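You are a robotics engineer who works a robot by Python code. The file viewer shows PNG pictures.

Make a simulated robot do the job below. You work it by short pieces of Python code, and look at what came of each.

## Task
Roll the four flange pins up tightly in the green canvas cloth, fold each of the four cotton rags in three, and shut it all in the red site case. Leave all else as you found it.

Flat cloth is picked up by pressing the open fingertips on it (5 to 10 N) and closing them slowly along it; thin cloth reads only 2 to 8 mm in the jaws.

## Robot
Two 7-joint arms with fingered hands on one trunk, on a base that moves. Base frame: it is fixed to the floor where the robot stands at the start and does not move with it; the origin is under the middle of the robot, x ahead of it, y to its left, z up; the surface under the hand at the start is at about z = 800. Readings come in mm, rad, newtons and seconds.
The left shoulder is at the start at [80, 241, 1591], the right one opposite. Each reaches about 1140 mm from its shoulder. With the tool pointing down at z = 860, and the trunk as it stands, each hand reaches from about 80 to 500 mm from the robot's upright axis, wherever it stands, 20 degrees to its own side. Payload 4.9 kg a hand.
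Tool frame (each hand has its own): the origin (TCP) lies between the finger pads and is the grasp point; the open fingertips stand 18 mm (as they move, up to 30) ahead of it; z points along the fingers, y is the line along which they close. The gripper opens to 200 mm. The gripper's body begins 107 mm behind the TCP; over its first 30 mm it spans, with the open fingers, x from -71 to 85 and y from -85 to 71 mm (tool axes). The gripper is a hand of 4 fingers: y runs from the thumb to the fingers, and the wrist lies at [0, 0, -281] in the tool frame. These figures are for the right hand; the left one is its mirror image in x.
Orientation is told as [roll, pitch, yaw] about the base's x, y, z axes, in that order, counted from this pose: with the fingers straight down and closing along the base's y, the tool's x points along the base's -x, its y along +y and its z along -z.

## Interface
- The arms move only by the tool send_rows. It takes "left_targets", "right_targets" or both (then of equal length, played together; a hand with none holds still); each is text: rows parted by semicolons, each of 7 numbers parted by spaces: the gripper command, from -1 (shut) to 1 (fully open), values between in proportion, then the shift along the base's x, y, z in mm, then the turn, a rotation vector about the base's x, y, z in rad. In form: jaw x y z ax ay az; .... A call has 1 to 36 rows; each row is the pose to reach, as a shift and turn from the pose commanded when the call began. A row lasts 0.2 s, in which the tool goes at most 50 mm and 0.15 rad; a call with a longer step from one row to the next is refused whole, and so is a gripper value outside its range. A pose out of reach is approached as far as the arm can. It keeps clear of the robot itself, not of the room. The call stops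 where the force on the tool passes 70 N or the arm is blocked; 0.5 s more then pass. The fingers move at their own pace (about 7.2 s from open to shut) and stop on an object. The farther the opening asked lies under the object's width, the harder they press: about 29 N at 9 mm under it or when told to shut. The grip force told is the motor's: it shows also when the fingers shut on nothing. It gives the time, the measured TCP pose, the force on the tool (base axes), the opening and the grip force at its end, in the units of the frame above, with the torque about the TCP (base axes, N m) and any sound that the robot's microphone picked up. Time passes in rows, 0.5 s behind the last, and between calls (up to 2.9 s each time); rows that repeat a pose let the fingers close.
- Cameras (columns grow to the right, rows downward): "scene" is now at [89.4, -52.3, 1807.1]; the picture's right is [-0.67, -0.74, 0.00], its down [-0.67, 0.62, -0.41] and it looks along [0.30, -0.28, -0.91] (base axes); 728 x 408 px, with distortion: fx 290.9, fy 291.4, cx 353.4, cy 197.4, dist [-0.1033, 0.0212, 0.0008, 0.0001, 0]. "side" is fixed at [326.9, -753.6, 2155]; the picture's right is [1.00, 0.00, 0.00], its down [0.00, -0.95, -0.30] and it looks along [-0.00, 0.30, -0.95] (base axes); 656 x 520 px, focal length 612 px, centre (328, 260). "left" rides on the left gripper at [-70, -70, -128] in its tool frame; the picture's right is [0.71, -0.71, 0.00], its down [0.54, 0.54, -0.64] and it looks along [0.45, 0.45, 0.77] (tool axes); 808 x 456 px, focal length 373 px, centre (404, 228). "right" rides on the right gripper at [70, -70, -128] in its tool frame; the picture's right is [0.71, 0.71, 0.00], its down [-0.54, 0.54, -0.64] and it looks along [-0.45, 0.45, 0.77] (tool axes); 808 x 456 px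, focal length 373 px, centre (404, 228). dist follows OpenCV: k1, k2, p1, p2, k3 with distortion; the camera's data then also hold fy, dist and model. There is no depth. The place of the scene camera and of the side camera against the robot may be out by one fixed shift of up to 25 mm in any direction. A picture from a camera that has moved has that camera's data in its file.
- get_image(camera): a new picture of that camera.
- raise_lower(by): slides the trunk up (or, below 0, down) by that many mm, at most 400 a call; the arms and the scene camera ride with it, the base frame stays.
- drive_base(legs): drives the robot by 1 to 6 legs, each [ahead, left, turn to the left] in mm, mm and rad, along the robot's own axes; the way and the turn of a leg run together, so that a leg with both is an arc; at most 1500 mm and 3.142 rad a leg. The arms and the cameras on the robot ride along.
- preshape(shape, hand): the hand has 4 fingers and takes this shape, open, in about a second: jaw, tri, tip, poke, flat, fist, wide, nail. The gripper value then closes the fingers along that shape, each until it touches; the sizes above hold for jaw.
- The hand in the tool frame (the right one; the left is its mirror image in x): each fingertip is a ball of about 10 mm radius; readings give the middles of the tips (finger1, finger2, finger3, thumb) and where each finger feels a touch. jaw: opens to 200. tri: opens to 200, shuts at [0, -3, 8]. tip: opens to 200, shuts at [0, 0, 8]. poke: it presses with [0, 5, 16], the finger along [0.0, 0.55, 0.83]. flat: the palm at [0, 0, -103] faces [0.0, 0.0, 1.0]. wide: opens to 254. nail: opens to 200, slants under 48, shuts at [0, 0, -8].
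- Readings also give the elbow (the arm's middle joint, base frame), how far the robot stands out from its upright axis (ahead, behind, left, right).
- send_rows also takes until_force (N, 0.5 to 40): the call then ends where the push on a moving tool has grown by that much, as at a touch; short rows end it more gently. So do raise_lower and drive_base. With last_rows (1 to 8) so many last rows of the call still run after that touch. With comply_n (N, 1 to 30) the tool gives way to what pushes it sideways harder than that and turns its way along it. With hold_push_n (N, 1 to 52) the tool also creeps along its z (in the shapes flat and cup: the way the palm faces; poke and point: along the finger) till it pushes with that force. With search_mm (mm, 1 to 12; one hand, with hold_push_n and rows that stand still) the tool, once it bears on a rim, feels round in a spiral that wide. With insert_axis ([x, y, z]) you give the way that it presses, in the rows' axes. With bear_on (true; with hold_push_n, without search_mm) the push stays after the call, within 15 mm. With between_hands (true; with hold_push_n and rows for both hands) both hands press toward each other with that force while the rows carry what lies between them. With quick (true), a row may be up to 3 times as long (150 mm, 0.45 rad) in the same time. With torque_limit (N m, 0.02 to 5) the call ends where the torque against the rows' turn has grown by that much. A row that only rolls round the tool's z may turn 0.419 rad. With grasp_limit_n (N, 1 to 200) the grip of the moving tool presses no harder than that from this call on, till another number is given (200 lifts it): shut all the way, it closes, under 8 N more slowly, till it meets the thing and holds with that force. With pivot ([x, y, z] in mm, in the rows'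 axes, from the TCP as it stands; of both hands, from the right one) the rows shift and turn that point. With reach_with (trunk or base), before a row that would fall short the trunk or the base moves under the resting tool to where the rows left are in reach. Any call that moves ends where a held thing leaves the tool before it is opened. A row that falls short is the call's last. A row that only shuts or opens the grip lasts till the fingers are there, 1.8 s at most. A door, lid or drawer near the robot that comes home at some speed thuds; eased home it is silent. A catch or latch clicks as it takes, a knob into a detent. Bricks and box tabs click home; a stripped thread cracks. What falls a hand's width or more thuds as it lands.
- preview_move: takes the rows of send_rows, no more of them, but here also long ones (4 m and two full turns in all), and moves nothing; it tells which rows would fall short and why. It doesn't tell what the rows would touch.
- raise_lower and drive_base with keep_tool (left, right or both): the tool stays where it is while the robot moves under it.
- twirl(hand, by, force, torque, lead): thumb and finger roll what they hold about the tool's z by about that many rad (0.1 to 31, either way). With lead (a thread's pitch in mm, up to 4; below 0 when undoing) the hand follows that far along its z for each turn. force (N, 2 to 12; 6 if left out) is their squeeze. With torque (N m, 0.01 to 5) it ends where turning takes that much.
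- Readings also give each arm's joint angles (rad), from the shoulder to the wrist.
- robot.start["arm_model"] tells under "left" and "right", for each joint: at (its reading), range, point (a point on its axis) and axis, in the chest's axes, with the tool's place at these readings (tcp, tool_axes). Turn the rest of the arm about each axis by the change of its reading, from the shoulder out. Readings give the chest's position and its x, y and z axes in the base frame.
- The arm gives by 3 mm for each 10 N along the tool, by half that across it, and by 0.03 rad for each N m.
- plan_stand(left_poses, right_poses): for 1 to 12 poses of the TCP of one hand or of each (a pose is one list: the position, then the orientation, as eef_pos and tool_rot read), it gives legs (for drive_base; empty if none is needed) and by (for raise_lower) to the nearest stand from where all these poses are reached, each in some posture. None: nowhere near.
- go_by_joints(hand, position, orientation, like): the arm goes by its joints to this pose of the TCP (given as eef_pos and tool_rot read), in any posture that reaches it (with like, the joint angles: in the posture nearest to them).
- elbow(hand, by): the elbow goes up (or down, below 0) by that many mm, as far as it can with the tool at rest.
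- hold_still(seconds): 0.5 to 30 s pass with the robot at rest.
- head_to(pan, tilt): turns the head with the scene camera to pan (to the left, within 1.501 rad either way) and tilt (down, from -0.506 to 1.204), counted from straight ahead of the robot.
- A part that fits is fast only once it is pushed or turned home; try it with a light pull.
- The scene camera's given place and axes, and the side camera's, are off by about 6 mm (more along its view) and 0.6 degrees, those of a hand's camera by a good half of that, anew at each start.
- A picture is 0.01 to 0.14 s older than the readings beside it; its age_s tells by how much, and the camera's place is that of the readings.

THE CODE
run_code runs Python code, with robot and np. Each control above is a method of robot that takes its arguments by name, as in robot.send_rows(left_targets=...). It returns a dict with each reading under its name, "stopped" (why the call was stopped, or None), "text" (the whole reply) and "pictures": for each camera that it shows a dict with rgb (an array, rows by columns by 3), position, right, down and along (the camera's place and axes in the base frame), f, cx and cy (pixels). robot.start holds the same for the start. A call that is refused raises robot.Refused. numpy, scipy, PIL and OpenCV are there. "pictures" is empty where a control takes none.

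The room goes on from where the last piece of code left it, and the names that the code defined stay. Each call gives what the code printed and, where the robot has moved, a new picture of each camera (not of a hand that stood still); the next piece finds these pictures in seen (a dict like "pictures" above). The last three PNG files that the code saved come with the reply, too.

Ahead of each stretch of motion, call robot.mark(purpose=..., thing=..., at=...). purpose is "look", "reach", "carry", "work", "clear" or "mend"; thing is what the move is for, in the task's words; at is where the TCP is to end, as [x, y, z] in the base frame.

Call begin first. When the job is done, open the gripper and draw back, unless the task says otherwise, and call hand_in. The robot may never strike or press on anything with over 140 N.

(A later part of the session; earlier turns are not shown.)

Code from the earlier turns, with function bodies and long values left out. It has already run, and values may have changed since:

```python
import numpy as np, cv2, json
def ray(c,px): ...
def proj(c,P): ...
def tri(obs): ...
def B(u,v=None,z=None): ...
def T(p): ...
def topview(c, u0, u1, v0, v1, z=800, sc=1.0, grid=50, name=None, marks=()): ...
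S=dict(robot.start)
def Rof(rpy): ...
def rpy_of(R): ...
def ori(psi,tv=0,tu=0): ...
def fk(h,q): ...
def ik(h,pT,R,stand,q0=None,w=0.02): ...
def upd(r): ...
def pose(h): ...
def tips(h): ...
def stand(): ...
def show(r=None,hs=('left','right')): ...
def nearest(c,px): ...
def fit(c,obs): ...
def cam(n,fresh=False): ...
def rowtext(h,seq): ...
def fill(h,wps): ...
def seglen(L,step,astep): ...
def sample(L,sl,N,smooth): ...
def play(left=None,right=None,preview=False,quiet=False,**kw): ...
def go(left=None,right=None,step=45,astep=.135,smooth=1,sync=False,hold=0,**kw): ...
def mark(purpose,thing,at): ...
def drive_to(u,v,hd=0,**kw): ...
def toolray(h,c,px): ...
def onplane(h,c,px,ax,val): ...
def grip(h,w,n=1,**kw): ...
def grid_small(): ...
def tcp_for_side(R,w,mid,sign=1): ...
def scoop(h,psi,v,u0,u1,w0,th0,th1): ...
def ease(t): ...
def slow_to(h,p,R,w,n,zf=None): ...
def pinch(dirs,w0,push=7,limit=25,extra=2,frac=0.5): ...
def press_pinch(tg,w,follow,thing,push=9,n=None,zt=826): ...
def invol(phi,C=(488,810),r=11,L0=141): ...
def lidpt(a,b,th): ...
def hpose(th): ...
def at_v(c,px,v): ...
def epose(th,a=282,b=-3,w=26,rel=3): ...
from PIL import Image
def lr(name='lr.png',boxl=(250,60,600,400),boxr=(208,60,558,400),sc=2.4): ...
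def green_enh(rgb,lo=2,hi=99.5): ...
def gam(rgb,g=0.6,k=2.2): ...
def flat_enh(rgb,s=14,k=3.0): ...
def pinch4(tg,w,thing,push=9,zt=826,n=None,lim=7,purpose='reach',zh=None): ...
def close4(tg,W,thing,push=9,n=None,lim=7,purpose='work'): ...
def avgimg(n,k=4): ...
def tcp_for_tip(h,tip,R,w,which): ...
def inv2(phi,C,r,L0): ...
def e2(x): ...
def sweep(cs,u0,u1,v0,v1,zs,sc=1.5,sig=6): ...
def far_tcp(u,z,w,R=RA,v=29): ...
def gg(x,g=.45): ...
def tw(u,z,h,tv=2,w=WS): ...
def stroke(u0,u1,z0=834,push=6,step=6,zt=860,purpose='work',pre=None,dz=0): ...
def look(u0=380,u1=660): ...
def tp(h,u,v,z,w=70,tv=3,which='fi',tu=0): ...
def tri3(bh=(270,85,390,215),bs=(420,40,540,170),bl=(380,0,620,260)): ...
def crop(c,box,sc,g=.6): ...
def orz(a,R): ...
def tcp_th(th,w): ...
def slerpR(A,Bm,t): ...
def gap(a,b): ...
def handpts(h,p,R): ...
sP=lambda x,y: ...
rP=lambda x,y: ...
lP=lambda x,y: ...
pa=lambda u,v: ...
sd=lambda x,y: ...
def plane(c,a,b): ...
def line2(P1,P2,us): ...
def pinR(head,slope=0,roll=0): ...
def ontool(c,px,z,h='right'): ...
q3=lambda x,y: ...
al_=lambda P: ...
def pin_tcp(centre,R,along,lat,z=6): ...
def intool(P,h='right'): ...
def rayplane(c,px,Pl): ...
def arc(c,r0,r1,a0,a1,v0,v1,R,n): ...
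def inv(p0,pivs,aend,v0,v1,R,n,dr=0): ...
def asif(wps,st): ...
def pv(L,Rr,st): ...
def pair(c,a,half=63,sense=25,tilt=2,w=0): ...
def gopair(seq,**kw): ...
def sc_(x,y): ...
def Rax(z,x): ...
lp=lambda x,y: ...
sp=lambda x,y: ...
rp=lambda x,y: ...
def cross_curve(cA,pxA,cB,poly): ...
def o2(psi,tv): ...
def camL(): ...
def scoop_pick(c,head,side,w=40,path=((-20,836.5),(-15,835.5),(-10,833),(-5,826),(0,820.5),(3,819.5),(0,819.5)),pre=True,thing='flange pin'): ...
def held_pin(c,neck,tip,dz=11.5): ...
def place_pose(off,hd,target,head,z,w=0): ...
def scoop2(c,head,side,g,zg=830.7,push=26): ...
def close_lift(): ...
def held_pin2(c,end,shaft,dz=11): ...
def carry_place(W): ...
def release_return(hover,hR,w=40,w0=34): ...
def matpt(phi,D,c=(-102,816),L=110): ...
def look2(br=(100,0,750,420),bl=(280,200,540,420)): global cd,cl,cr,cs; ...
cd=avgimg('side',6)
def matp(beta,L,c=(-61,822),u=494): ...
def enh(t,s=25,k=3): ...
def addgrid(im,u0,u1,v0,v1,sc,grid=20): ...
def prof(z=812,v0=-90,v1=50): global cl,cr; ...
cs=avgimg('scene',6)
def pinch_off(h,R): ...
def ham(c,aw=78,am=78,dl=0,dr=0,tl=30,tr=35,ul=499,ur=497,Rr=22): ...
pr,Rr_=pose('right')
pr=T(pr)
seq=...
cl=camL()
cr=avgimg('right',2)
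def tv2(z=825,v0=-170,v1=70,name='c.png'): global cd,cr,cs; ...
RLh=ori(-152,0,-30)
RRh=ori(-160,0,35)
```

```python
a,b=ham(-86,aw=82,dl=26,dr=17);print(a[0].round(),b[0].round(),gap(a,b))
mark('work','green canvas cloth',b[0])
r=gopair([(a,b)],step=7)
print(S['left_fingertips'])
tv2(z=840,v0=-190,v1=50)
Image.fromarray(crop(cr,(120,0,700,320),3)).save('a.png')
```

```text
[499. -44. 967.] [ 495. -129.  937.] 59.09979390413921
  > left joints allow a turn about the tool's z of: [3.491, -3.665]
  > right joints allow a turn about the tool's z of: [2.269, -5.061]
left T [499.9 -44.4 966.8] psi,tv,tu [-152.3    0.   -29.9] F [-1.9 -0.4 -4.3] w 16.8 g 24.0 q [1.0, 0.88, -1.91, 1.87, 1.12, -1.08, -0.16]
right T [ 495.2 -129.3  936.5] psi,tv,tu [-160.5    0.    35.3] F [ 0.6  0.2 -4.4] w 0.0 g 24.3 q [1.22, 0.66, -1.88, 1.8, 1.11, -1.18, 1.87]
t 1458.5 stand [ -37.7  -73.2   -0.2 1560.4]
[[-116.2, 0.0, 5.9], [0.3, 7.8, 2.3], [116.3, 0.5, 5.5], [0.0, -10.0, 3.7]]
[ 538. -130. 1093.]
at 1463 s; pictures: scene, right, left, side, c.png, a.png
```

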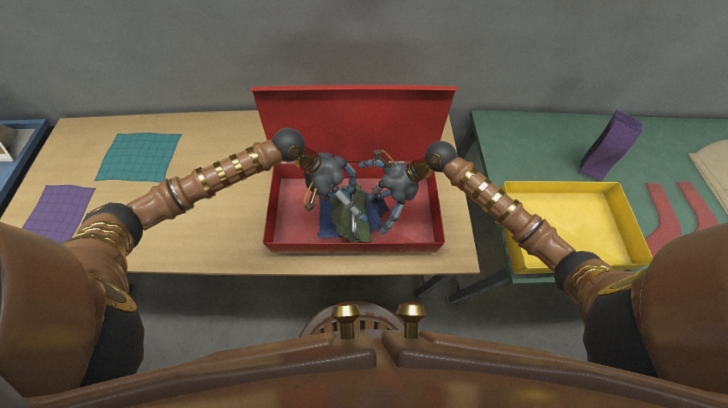

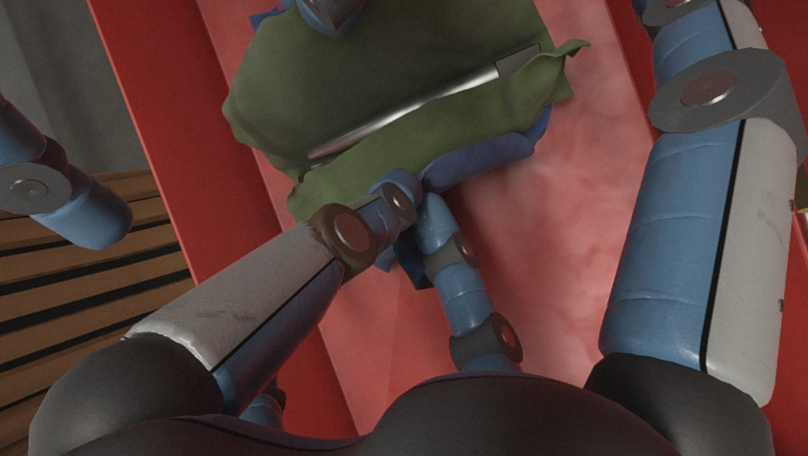

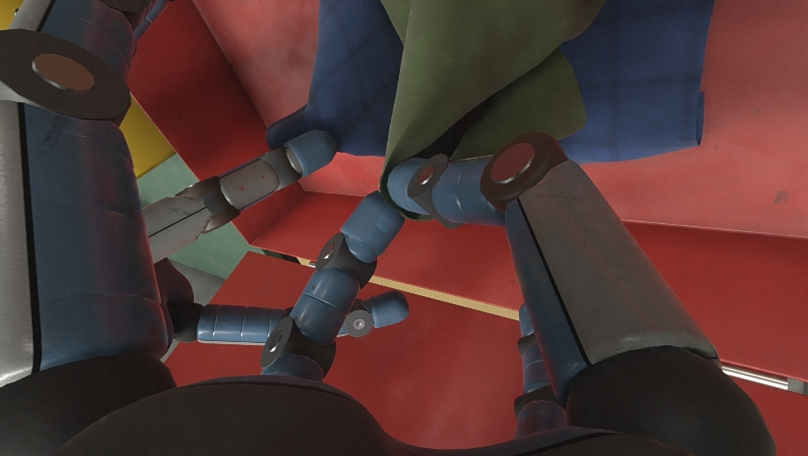

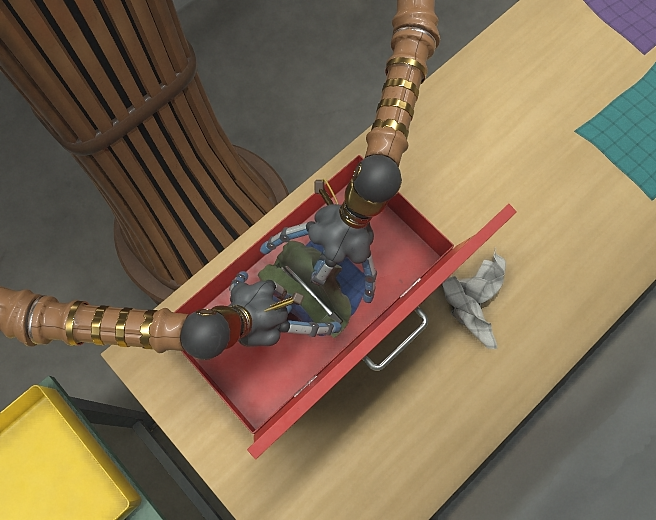

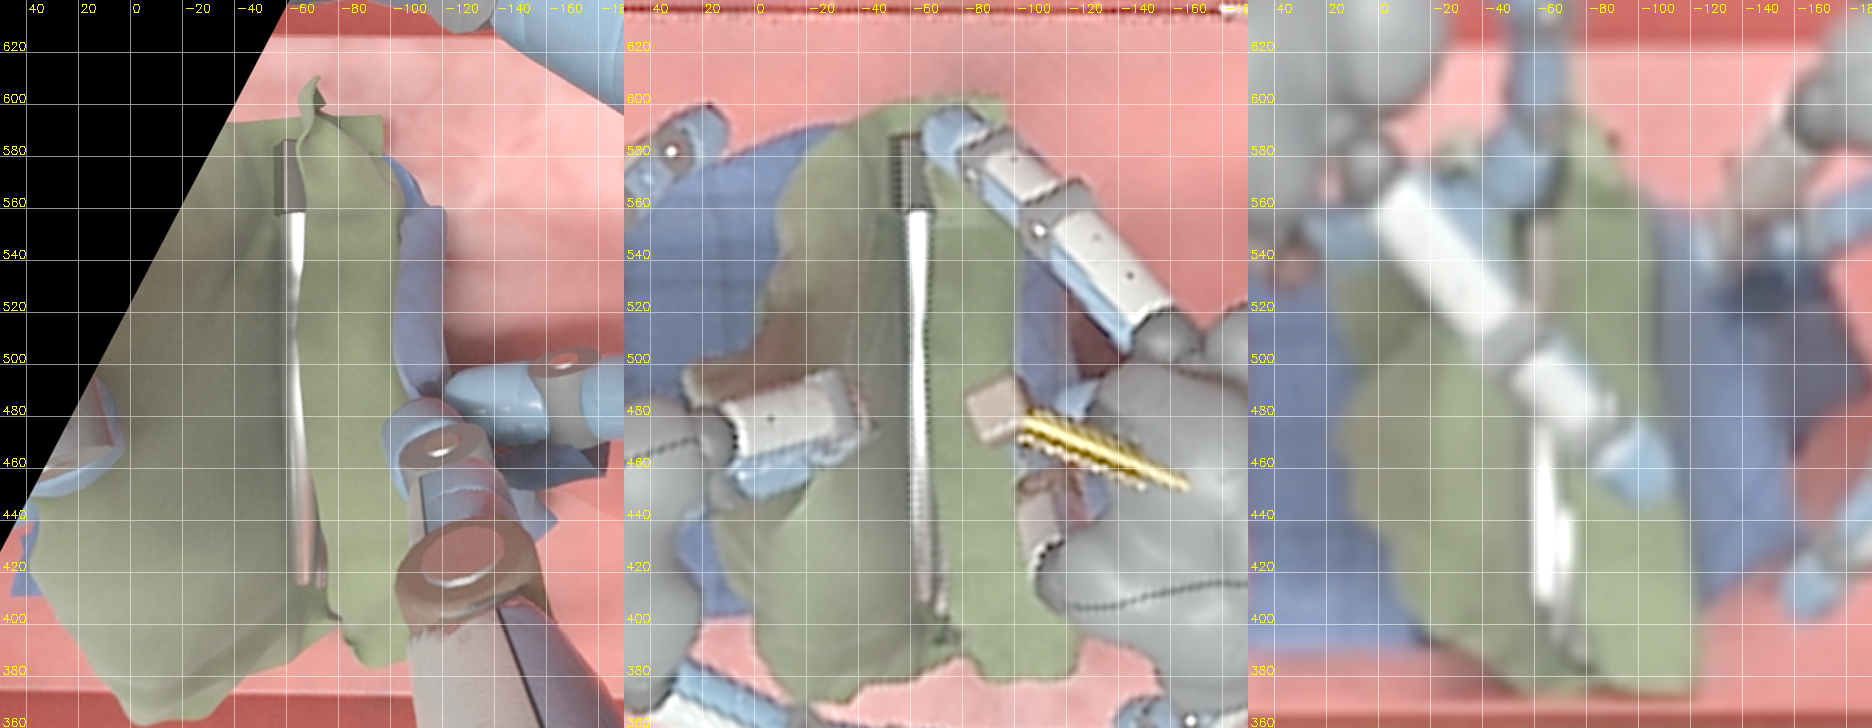

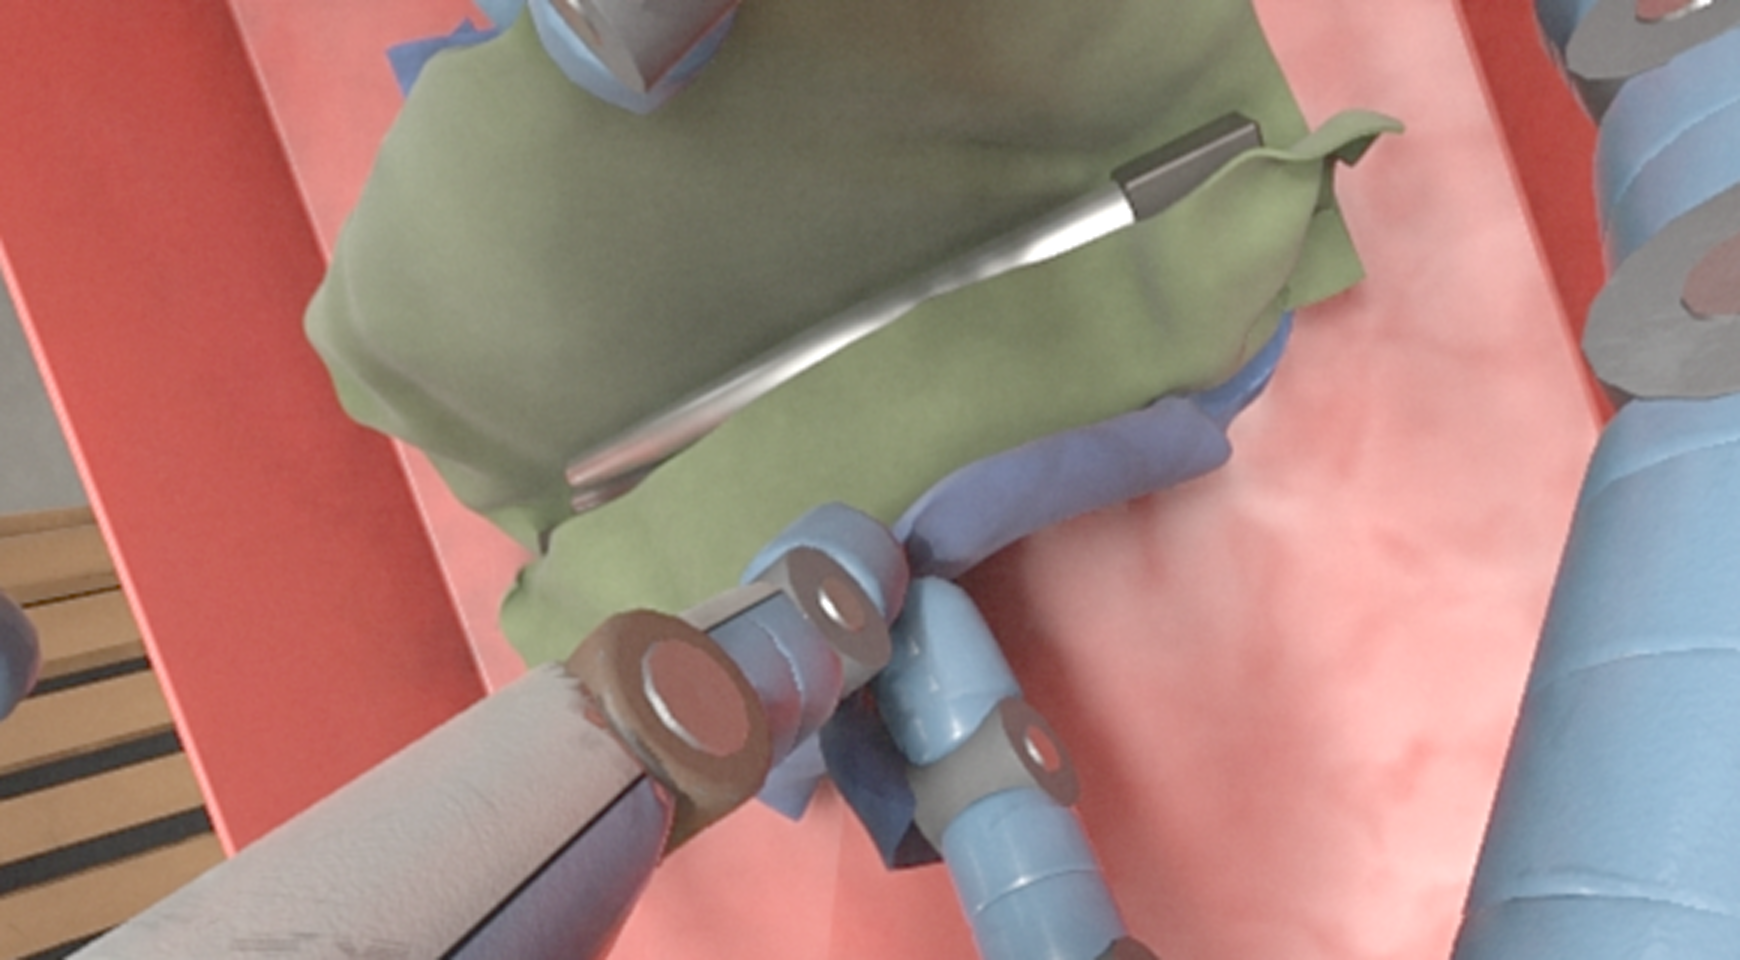

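```python
a,b=ham(-70,aw=81,dl=26,dr=22);print(a[0].round(),b[0].round(),gap(a,b))
mark('work','green canvas cloth',b[0])
r=gopair([(a,b)],step=6)
tv2(z=840,v0=-170,v1=70)
Image.fromarray(crop(cr,(120,0,700,320),3)).save('a.png')
```

```text
[499. -28. 951.] [ 495. -118.  958.] 64.98155966204494
  > left joints allow a turn about the tool's z of: [3.491, -3.665]
  > right joints allow a turn about the tool's z of: [1.396, -5.411]
left T [499.  -28.8 951.6] psi,tv,tu [-151.6    0.3  -30. ] F [-1.1 -0.6 -1.1] w 16.8 g 23.8 q [1.03, 0.87, -1.93, 1.84, 1.13, -1.06, -0.2]
right T [ 494.8 -116.7  957.1] psi,tv,tu [-159.9    0.1   35. ] F [-0.4 -0.9 -4.7] w 0.0 g 23.7 q [1.19, 0.68, -1.86, 1.85, 1.1, -1.2, 1.92]
t 1465.0 stand [ -37.7  -73.2   -0.2 1560.2]
[ 537. -117. 1114.]
at 1466 s; pictures: scene, right, left, side, c.png, a.png
```

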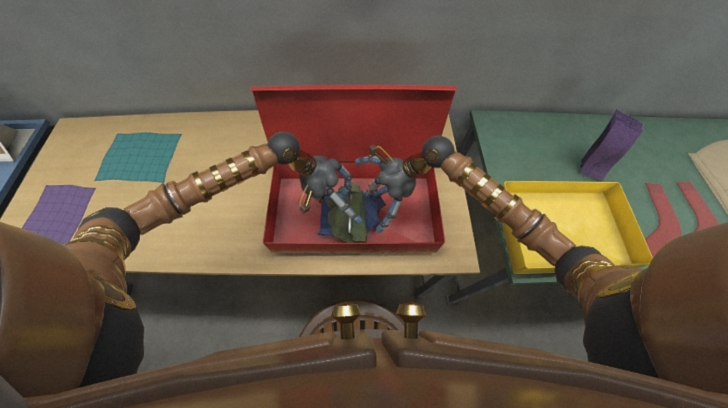

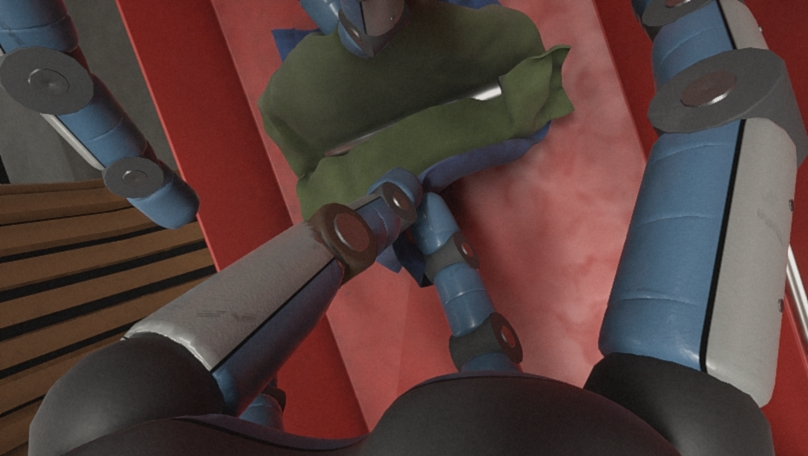

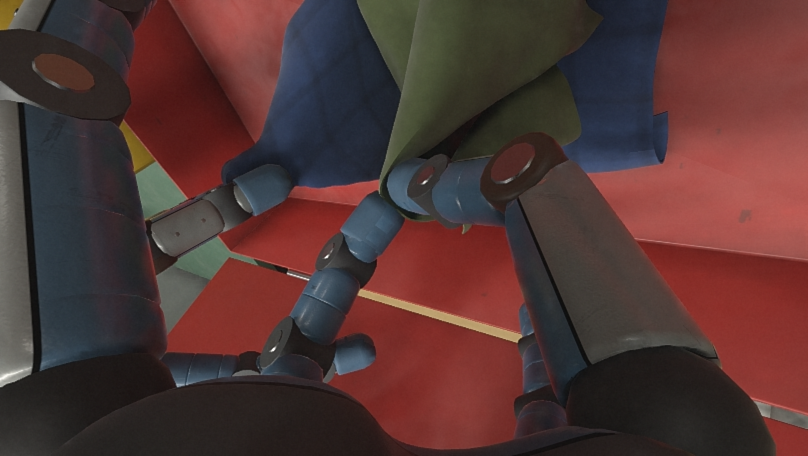

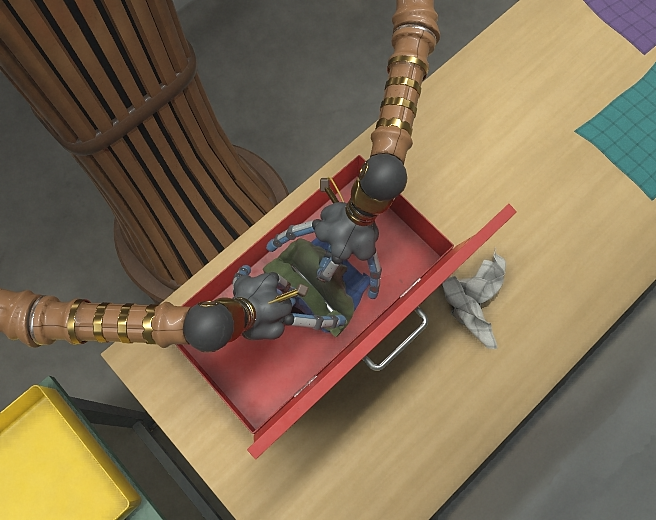

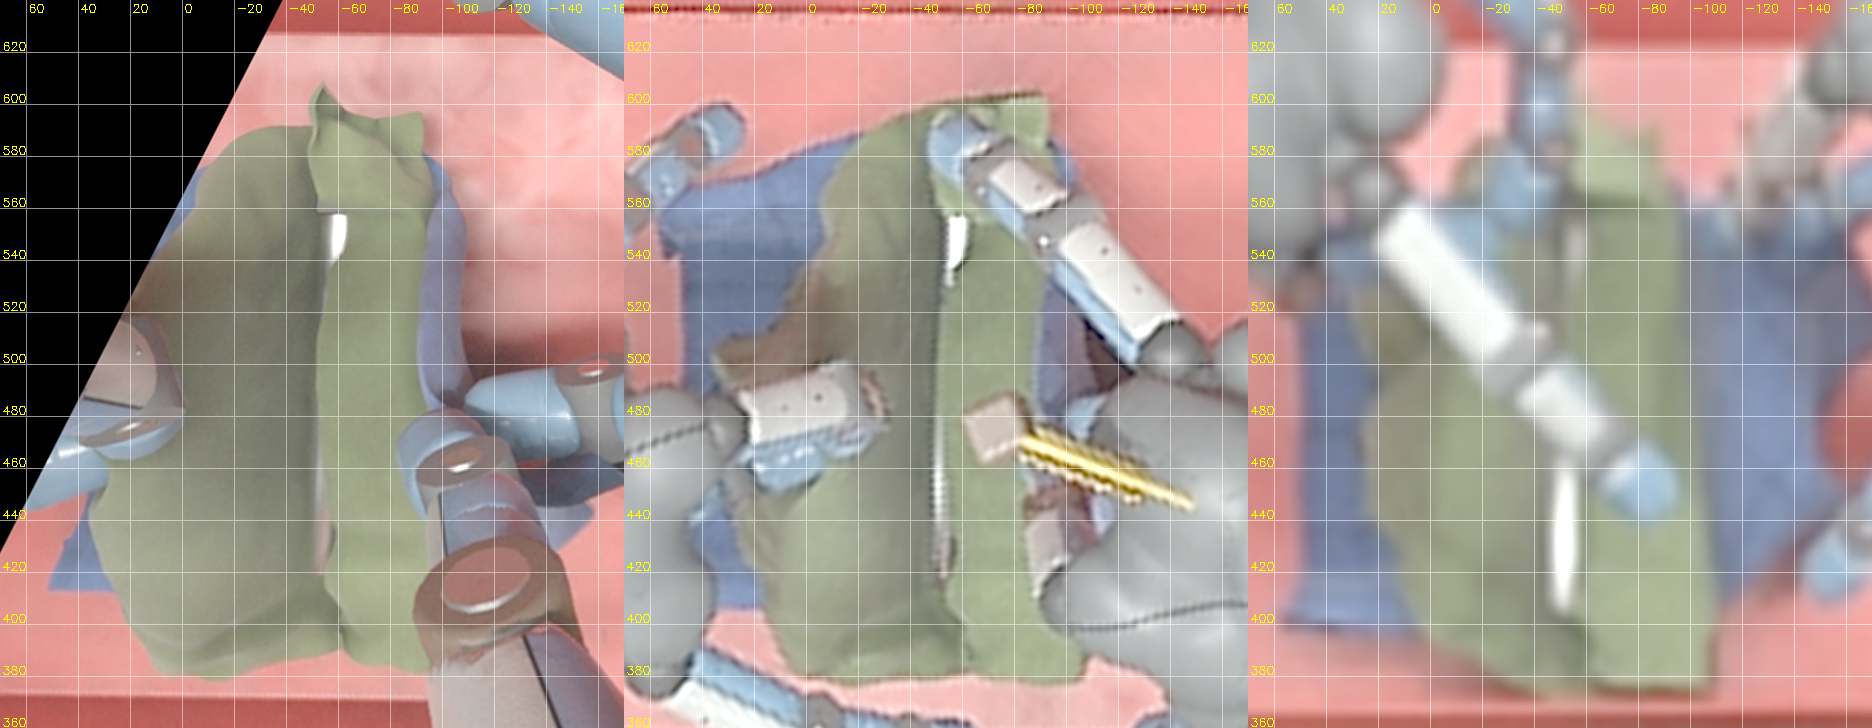

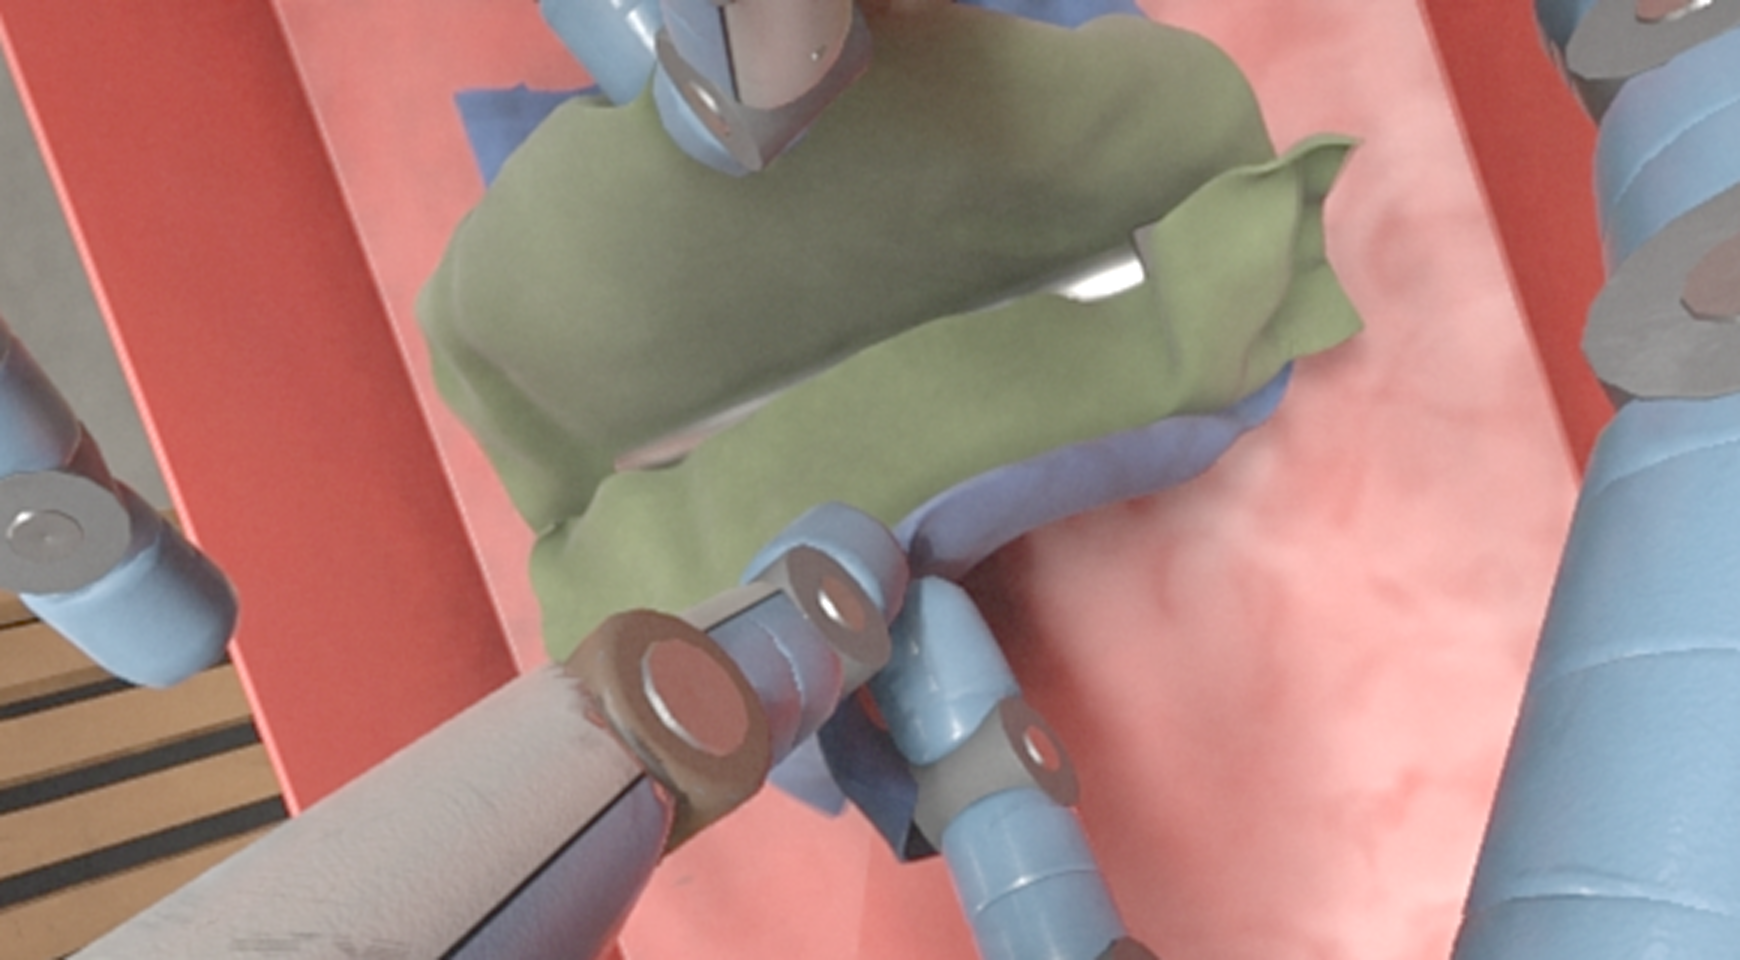

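```python
a,b=ham(-56,aw=82,dl=33,dr=24);print(a[0].round(),b[0].round(),gap(a,b))
mark('work','green canvas cloth',b[0])
r=gopair([(a,b)],step=6)
tv2(z=840,v0=-160,v1=80)
Image.fromarray(crop(cr,(120,0,700,320),3)).save('a.png')
```

```text
[499. -18. 944.] [ 495. -107.  973.] 66.37091550348629
  > left joints allow a turn about the tool's z of: [3.316, -3.665]
  > right joints allow a turn about the tool's z of: [1.396, -5.585]
left T [499.7 -17.2 944.6] psi,tv,tu [-152.3    0.2  -29.9] F [-1.9 -1.3 -2.4] w 16.8 g 24.3 q [1.05, 0.87, -1.94, 1.83, 1.14, -1.05, -0.24]
right T [ 494.7 -107.2  974. ] psi,tv,tu [-159.9    0.1   35. ] F [-0.1 -0.4 -4.2] w 0.0 g 23.6 q [1.17, 0.68, -1.83, 1.88, 1.09, -1.22, 1.96]
t 1468.1 stand [ -37.7  -73.2   -0.2 1560.2]
[ 537. -107. 1130.]
at 1469 s; pictures: scene, right, left, side, c.png, a.png
```

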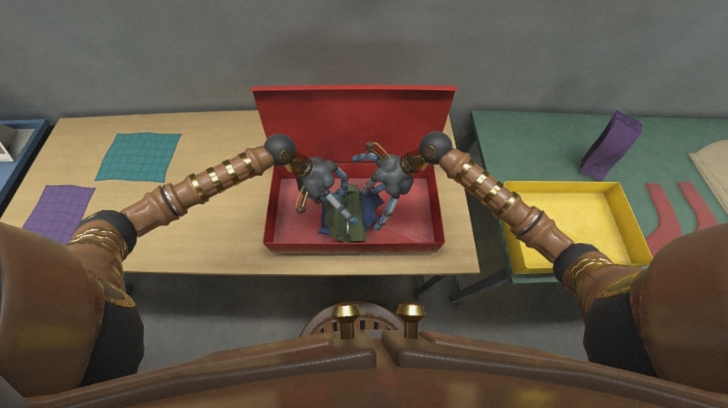

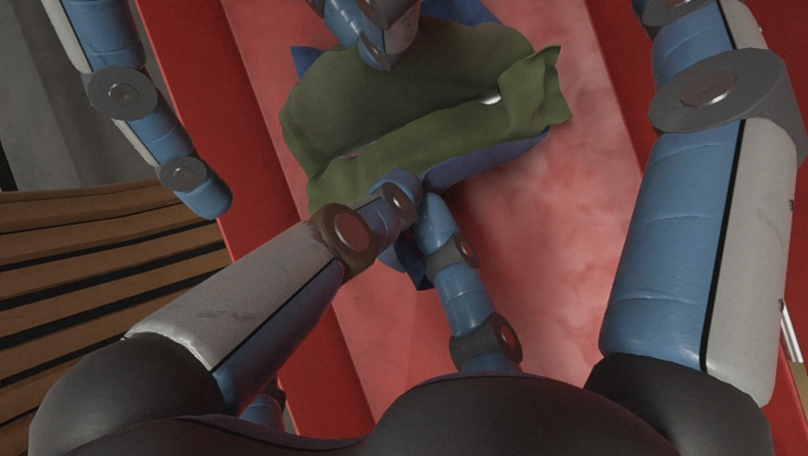

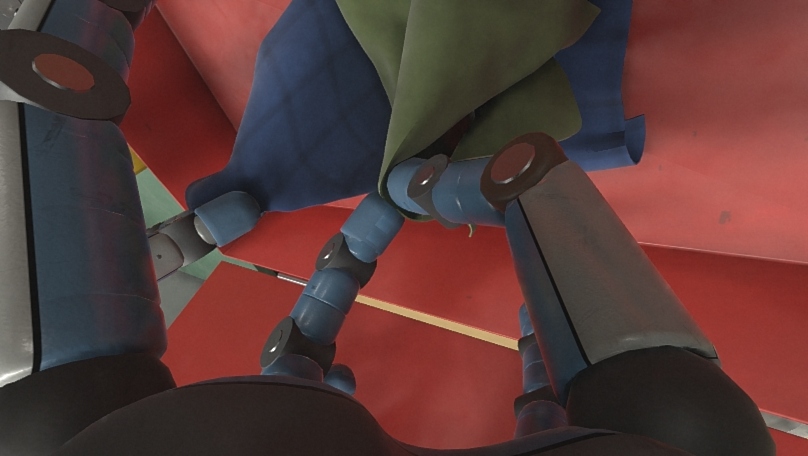

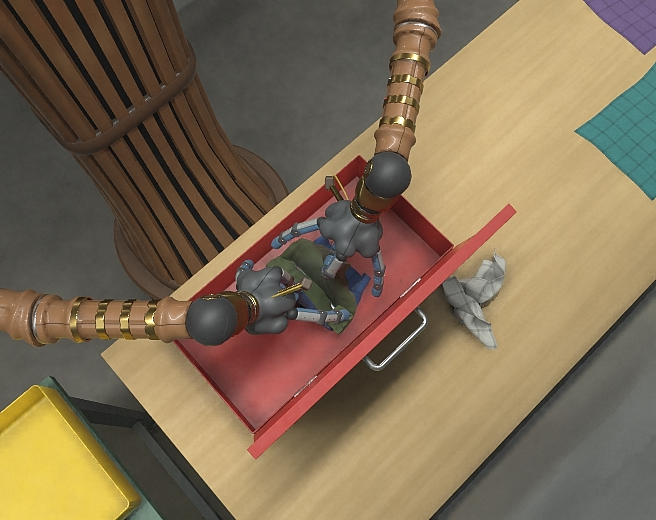

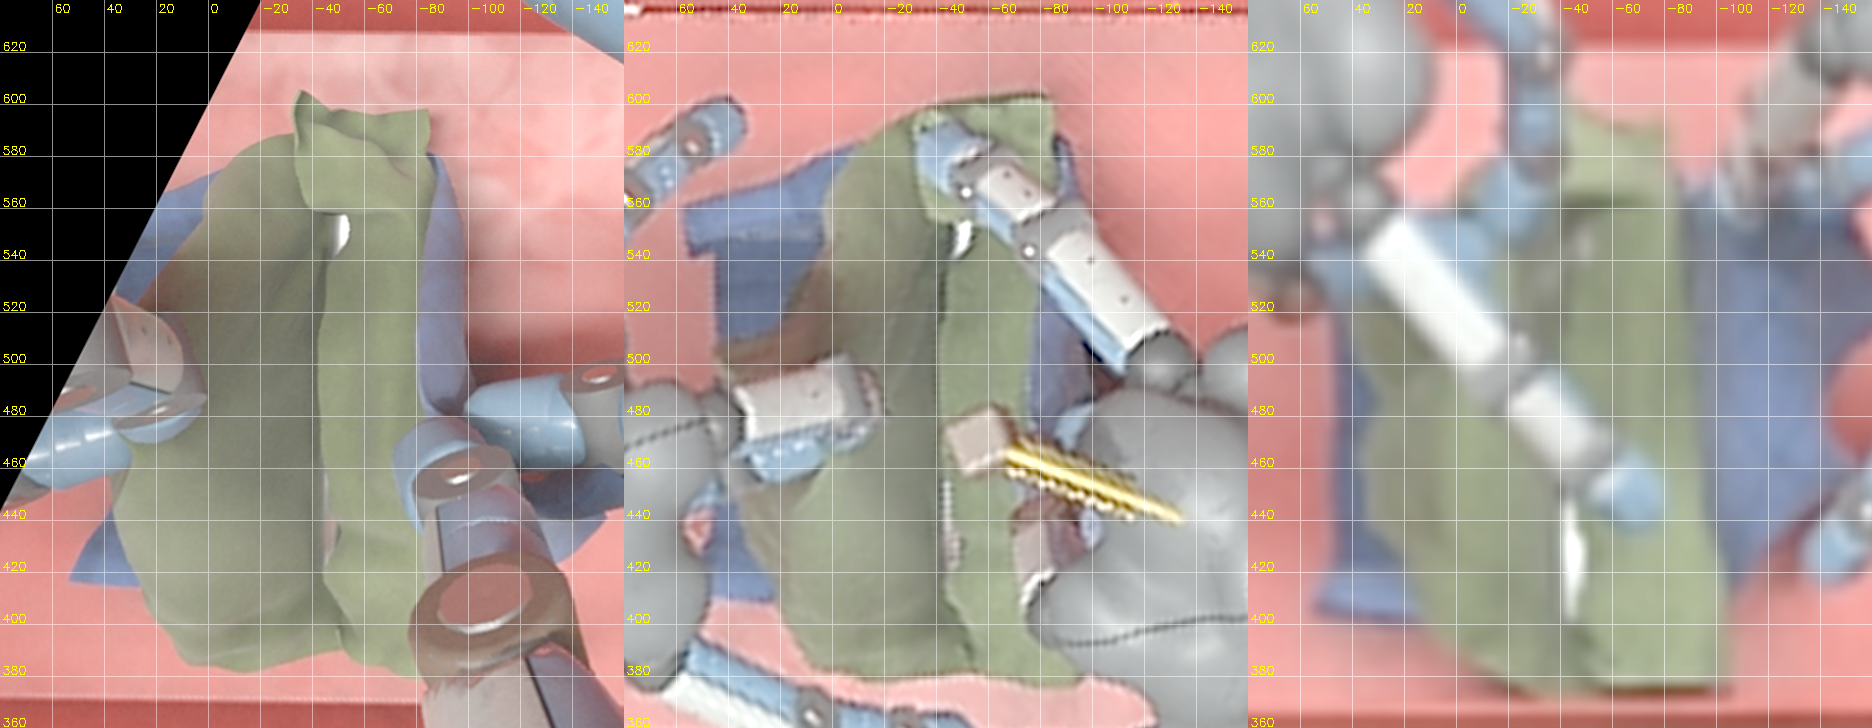

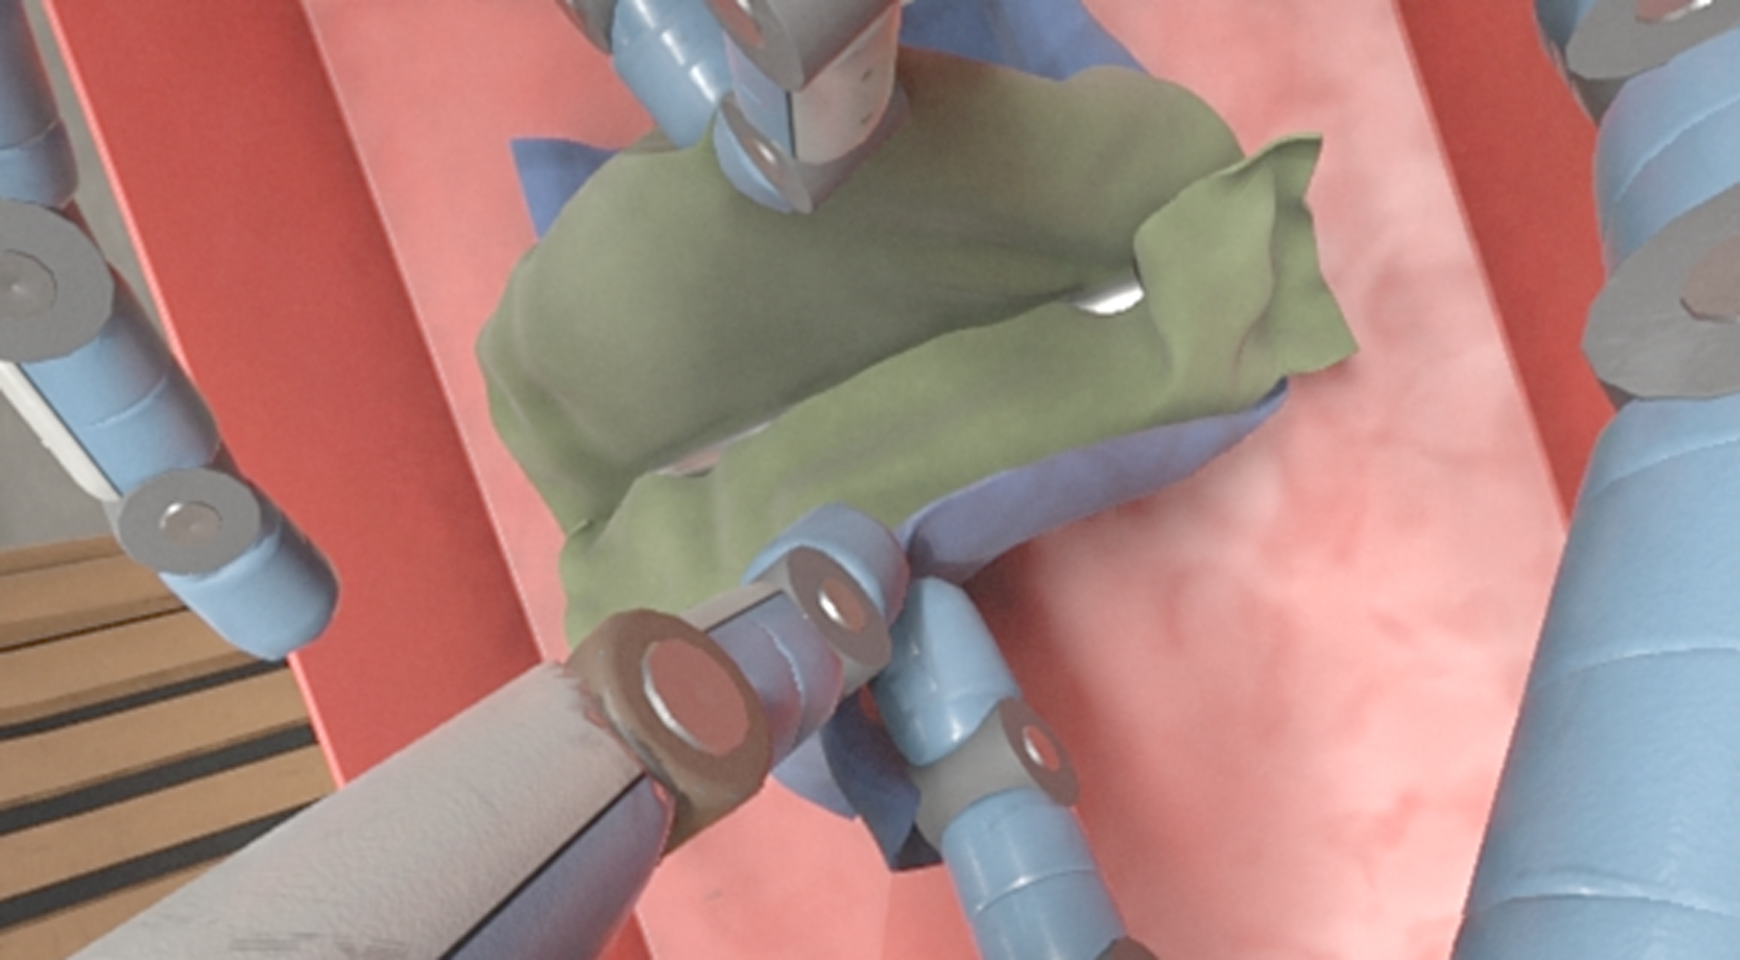

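```python
a,b=ham(-41,aw=83,am=80,dl=32,dr=23);print(a[0].round(),b[0].round(),gap(a,b))
mark('work','green canvas cloth',b[0])
r=gopair([(a,b)],step=6)
tv2(z=840,v0=-150,v1=90)
Image.fromarray(crop(cr,(200,0,620,260),4)).save('a.png')
```

```text
[499.  -6. 929.] [495. -90. 988.] 63.35053685523509
  > left joints allow a turn about the tool's z of: [3.316, -3.84]
  > right joints allow a turn about the tool's z of: [1.222, -6.283]
left T [499.2  -6.  928.7] psi,tv,tu [-152.    -0.4  -30.1] F [-3.  -2.4 -0.7] w 16.8 g 24.4 q [1.08, 0.86, -1.97, 1.81, 1.13, -1.03, -0.27]
right T [495.5 -89.6 988.7] psi,tv,tu [-159.9    0.1   35. ] F [-0.1  0.4 -4.1] w 0.0 g 24.8 q [1.12, 0.67, -1.8, 1.9, 1.07, -1.24, 2.01]
t 1470.5 stand [ -37.7  -73.2   -0.2 1560.2]
[ 537.  -90. 1145.]
at 1471 s; pictures: scene, right, left, side, c.png, a.png
```

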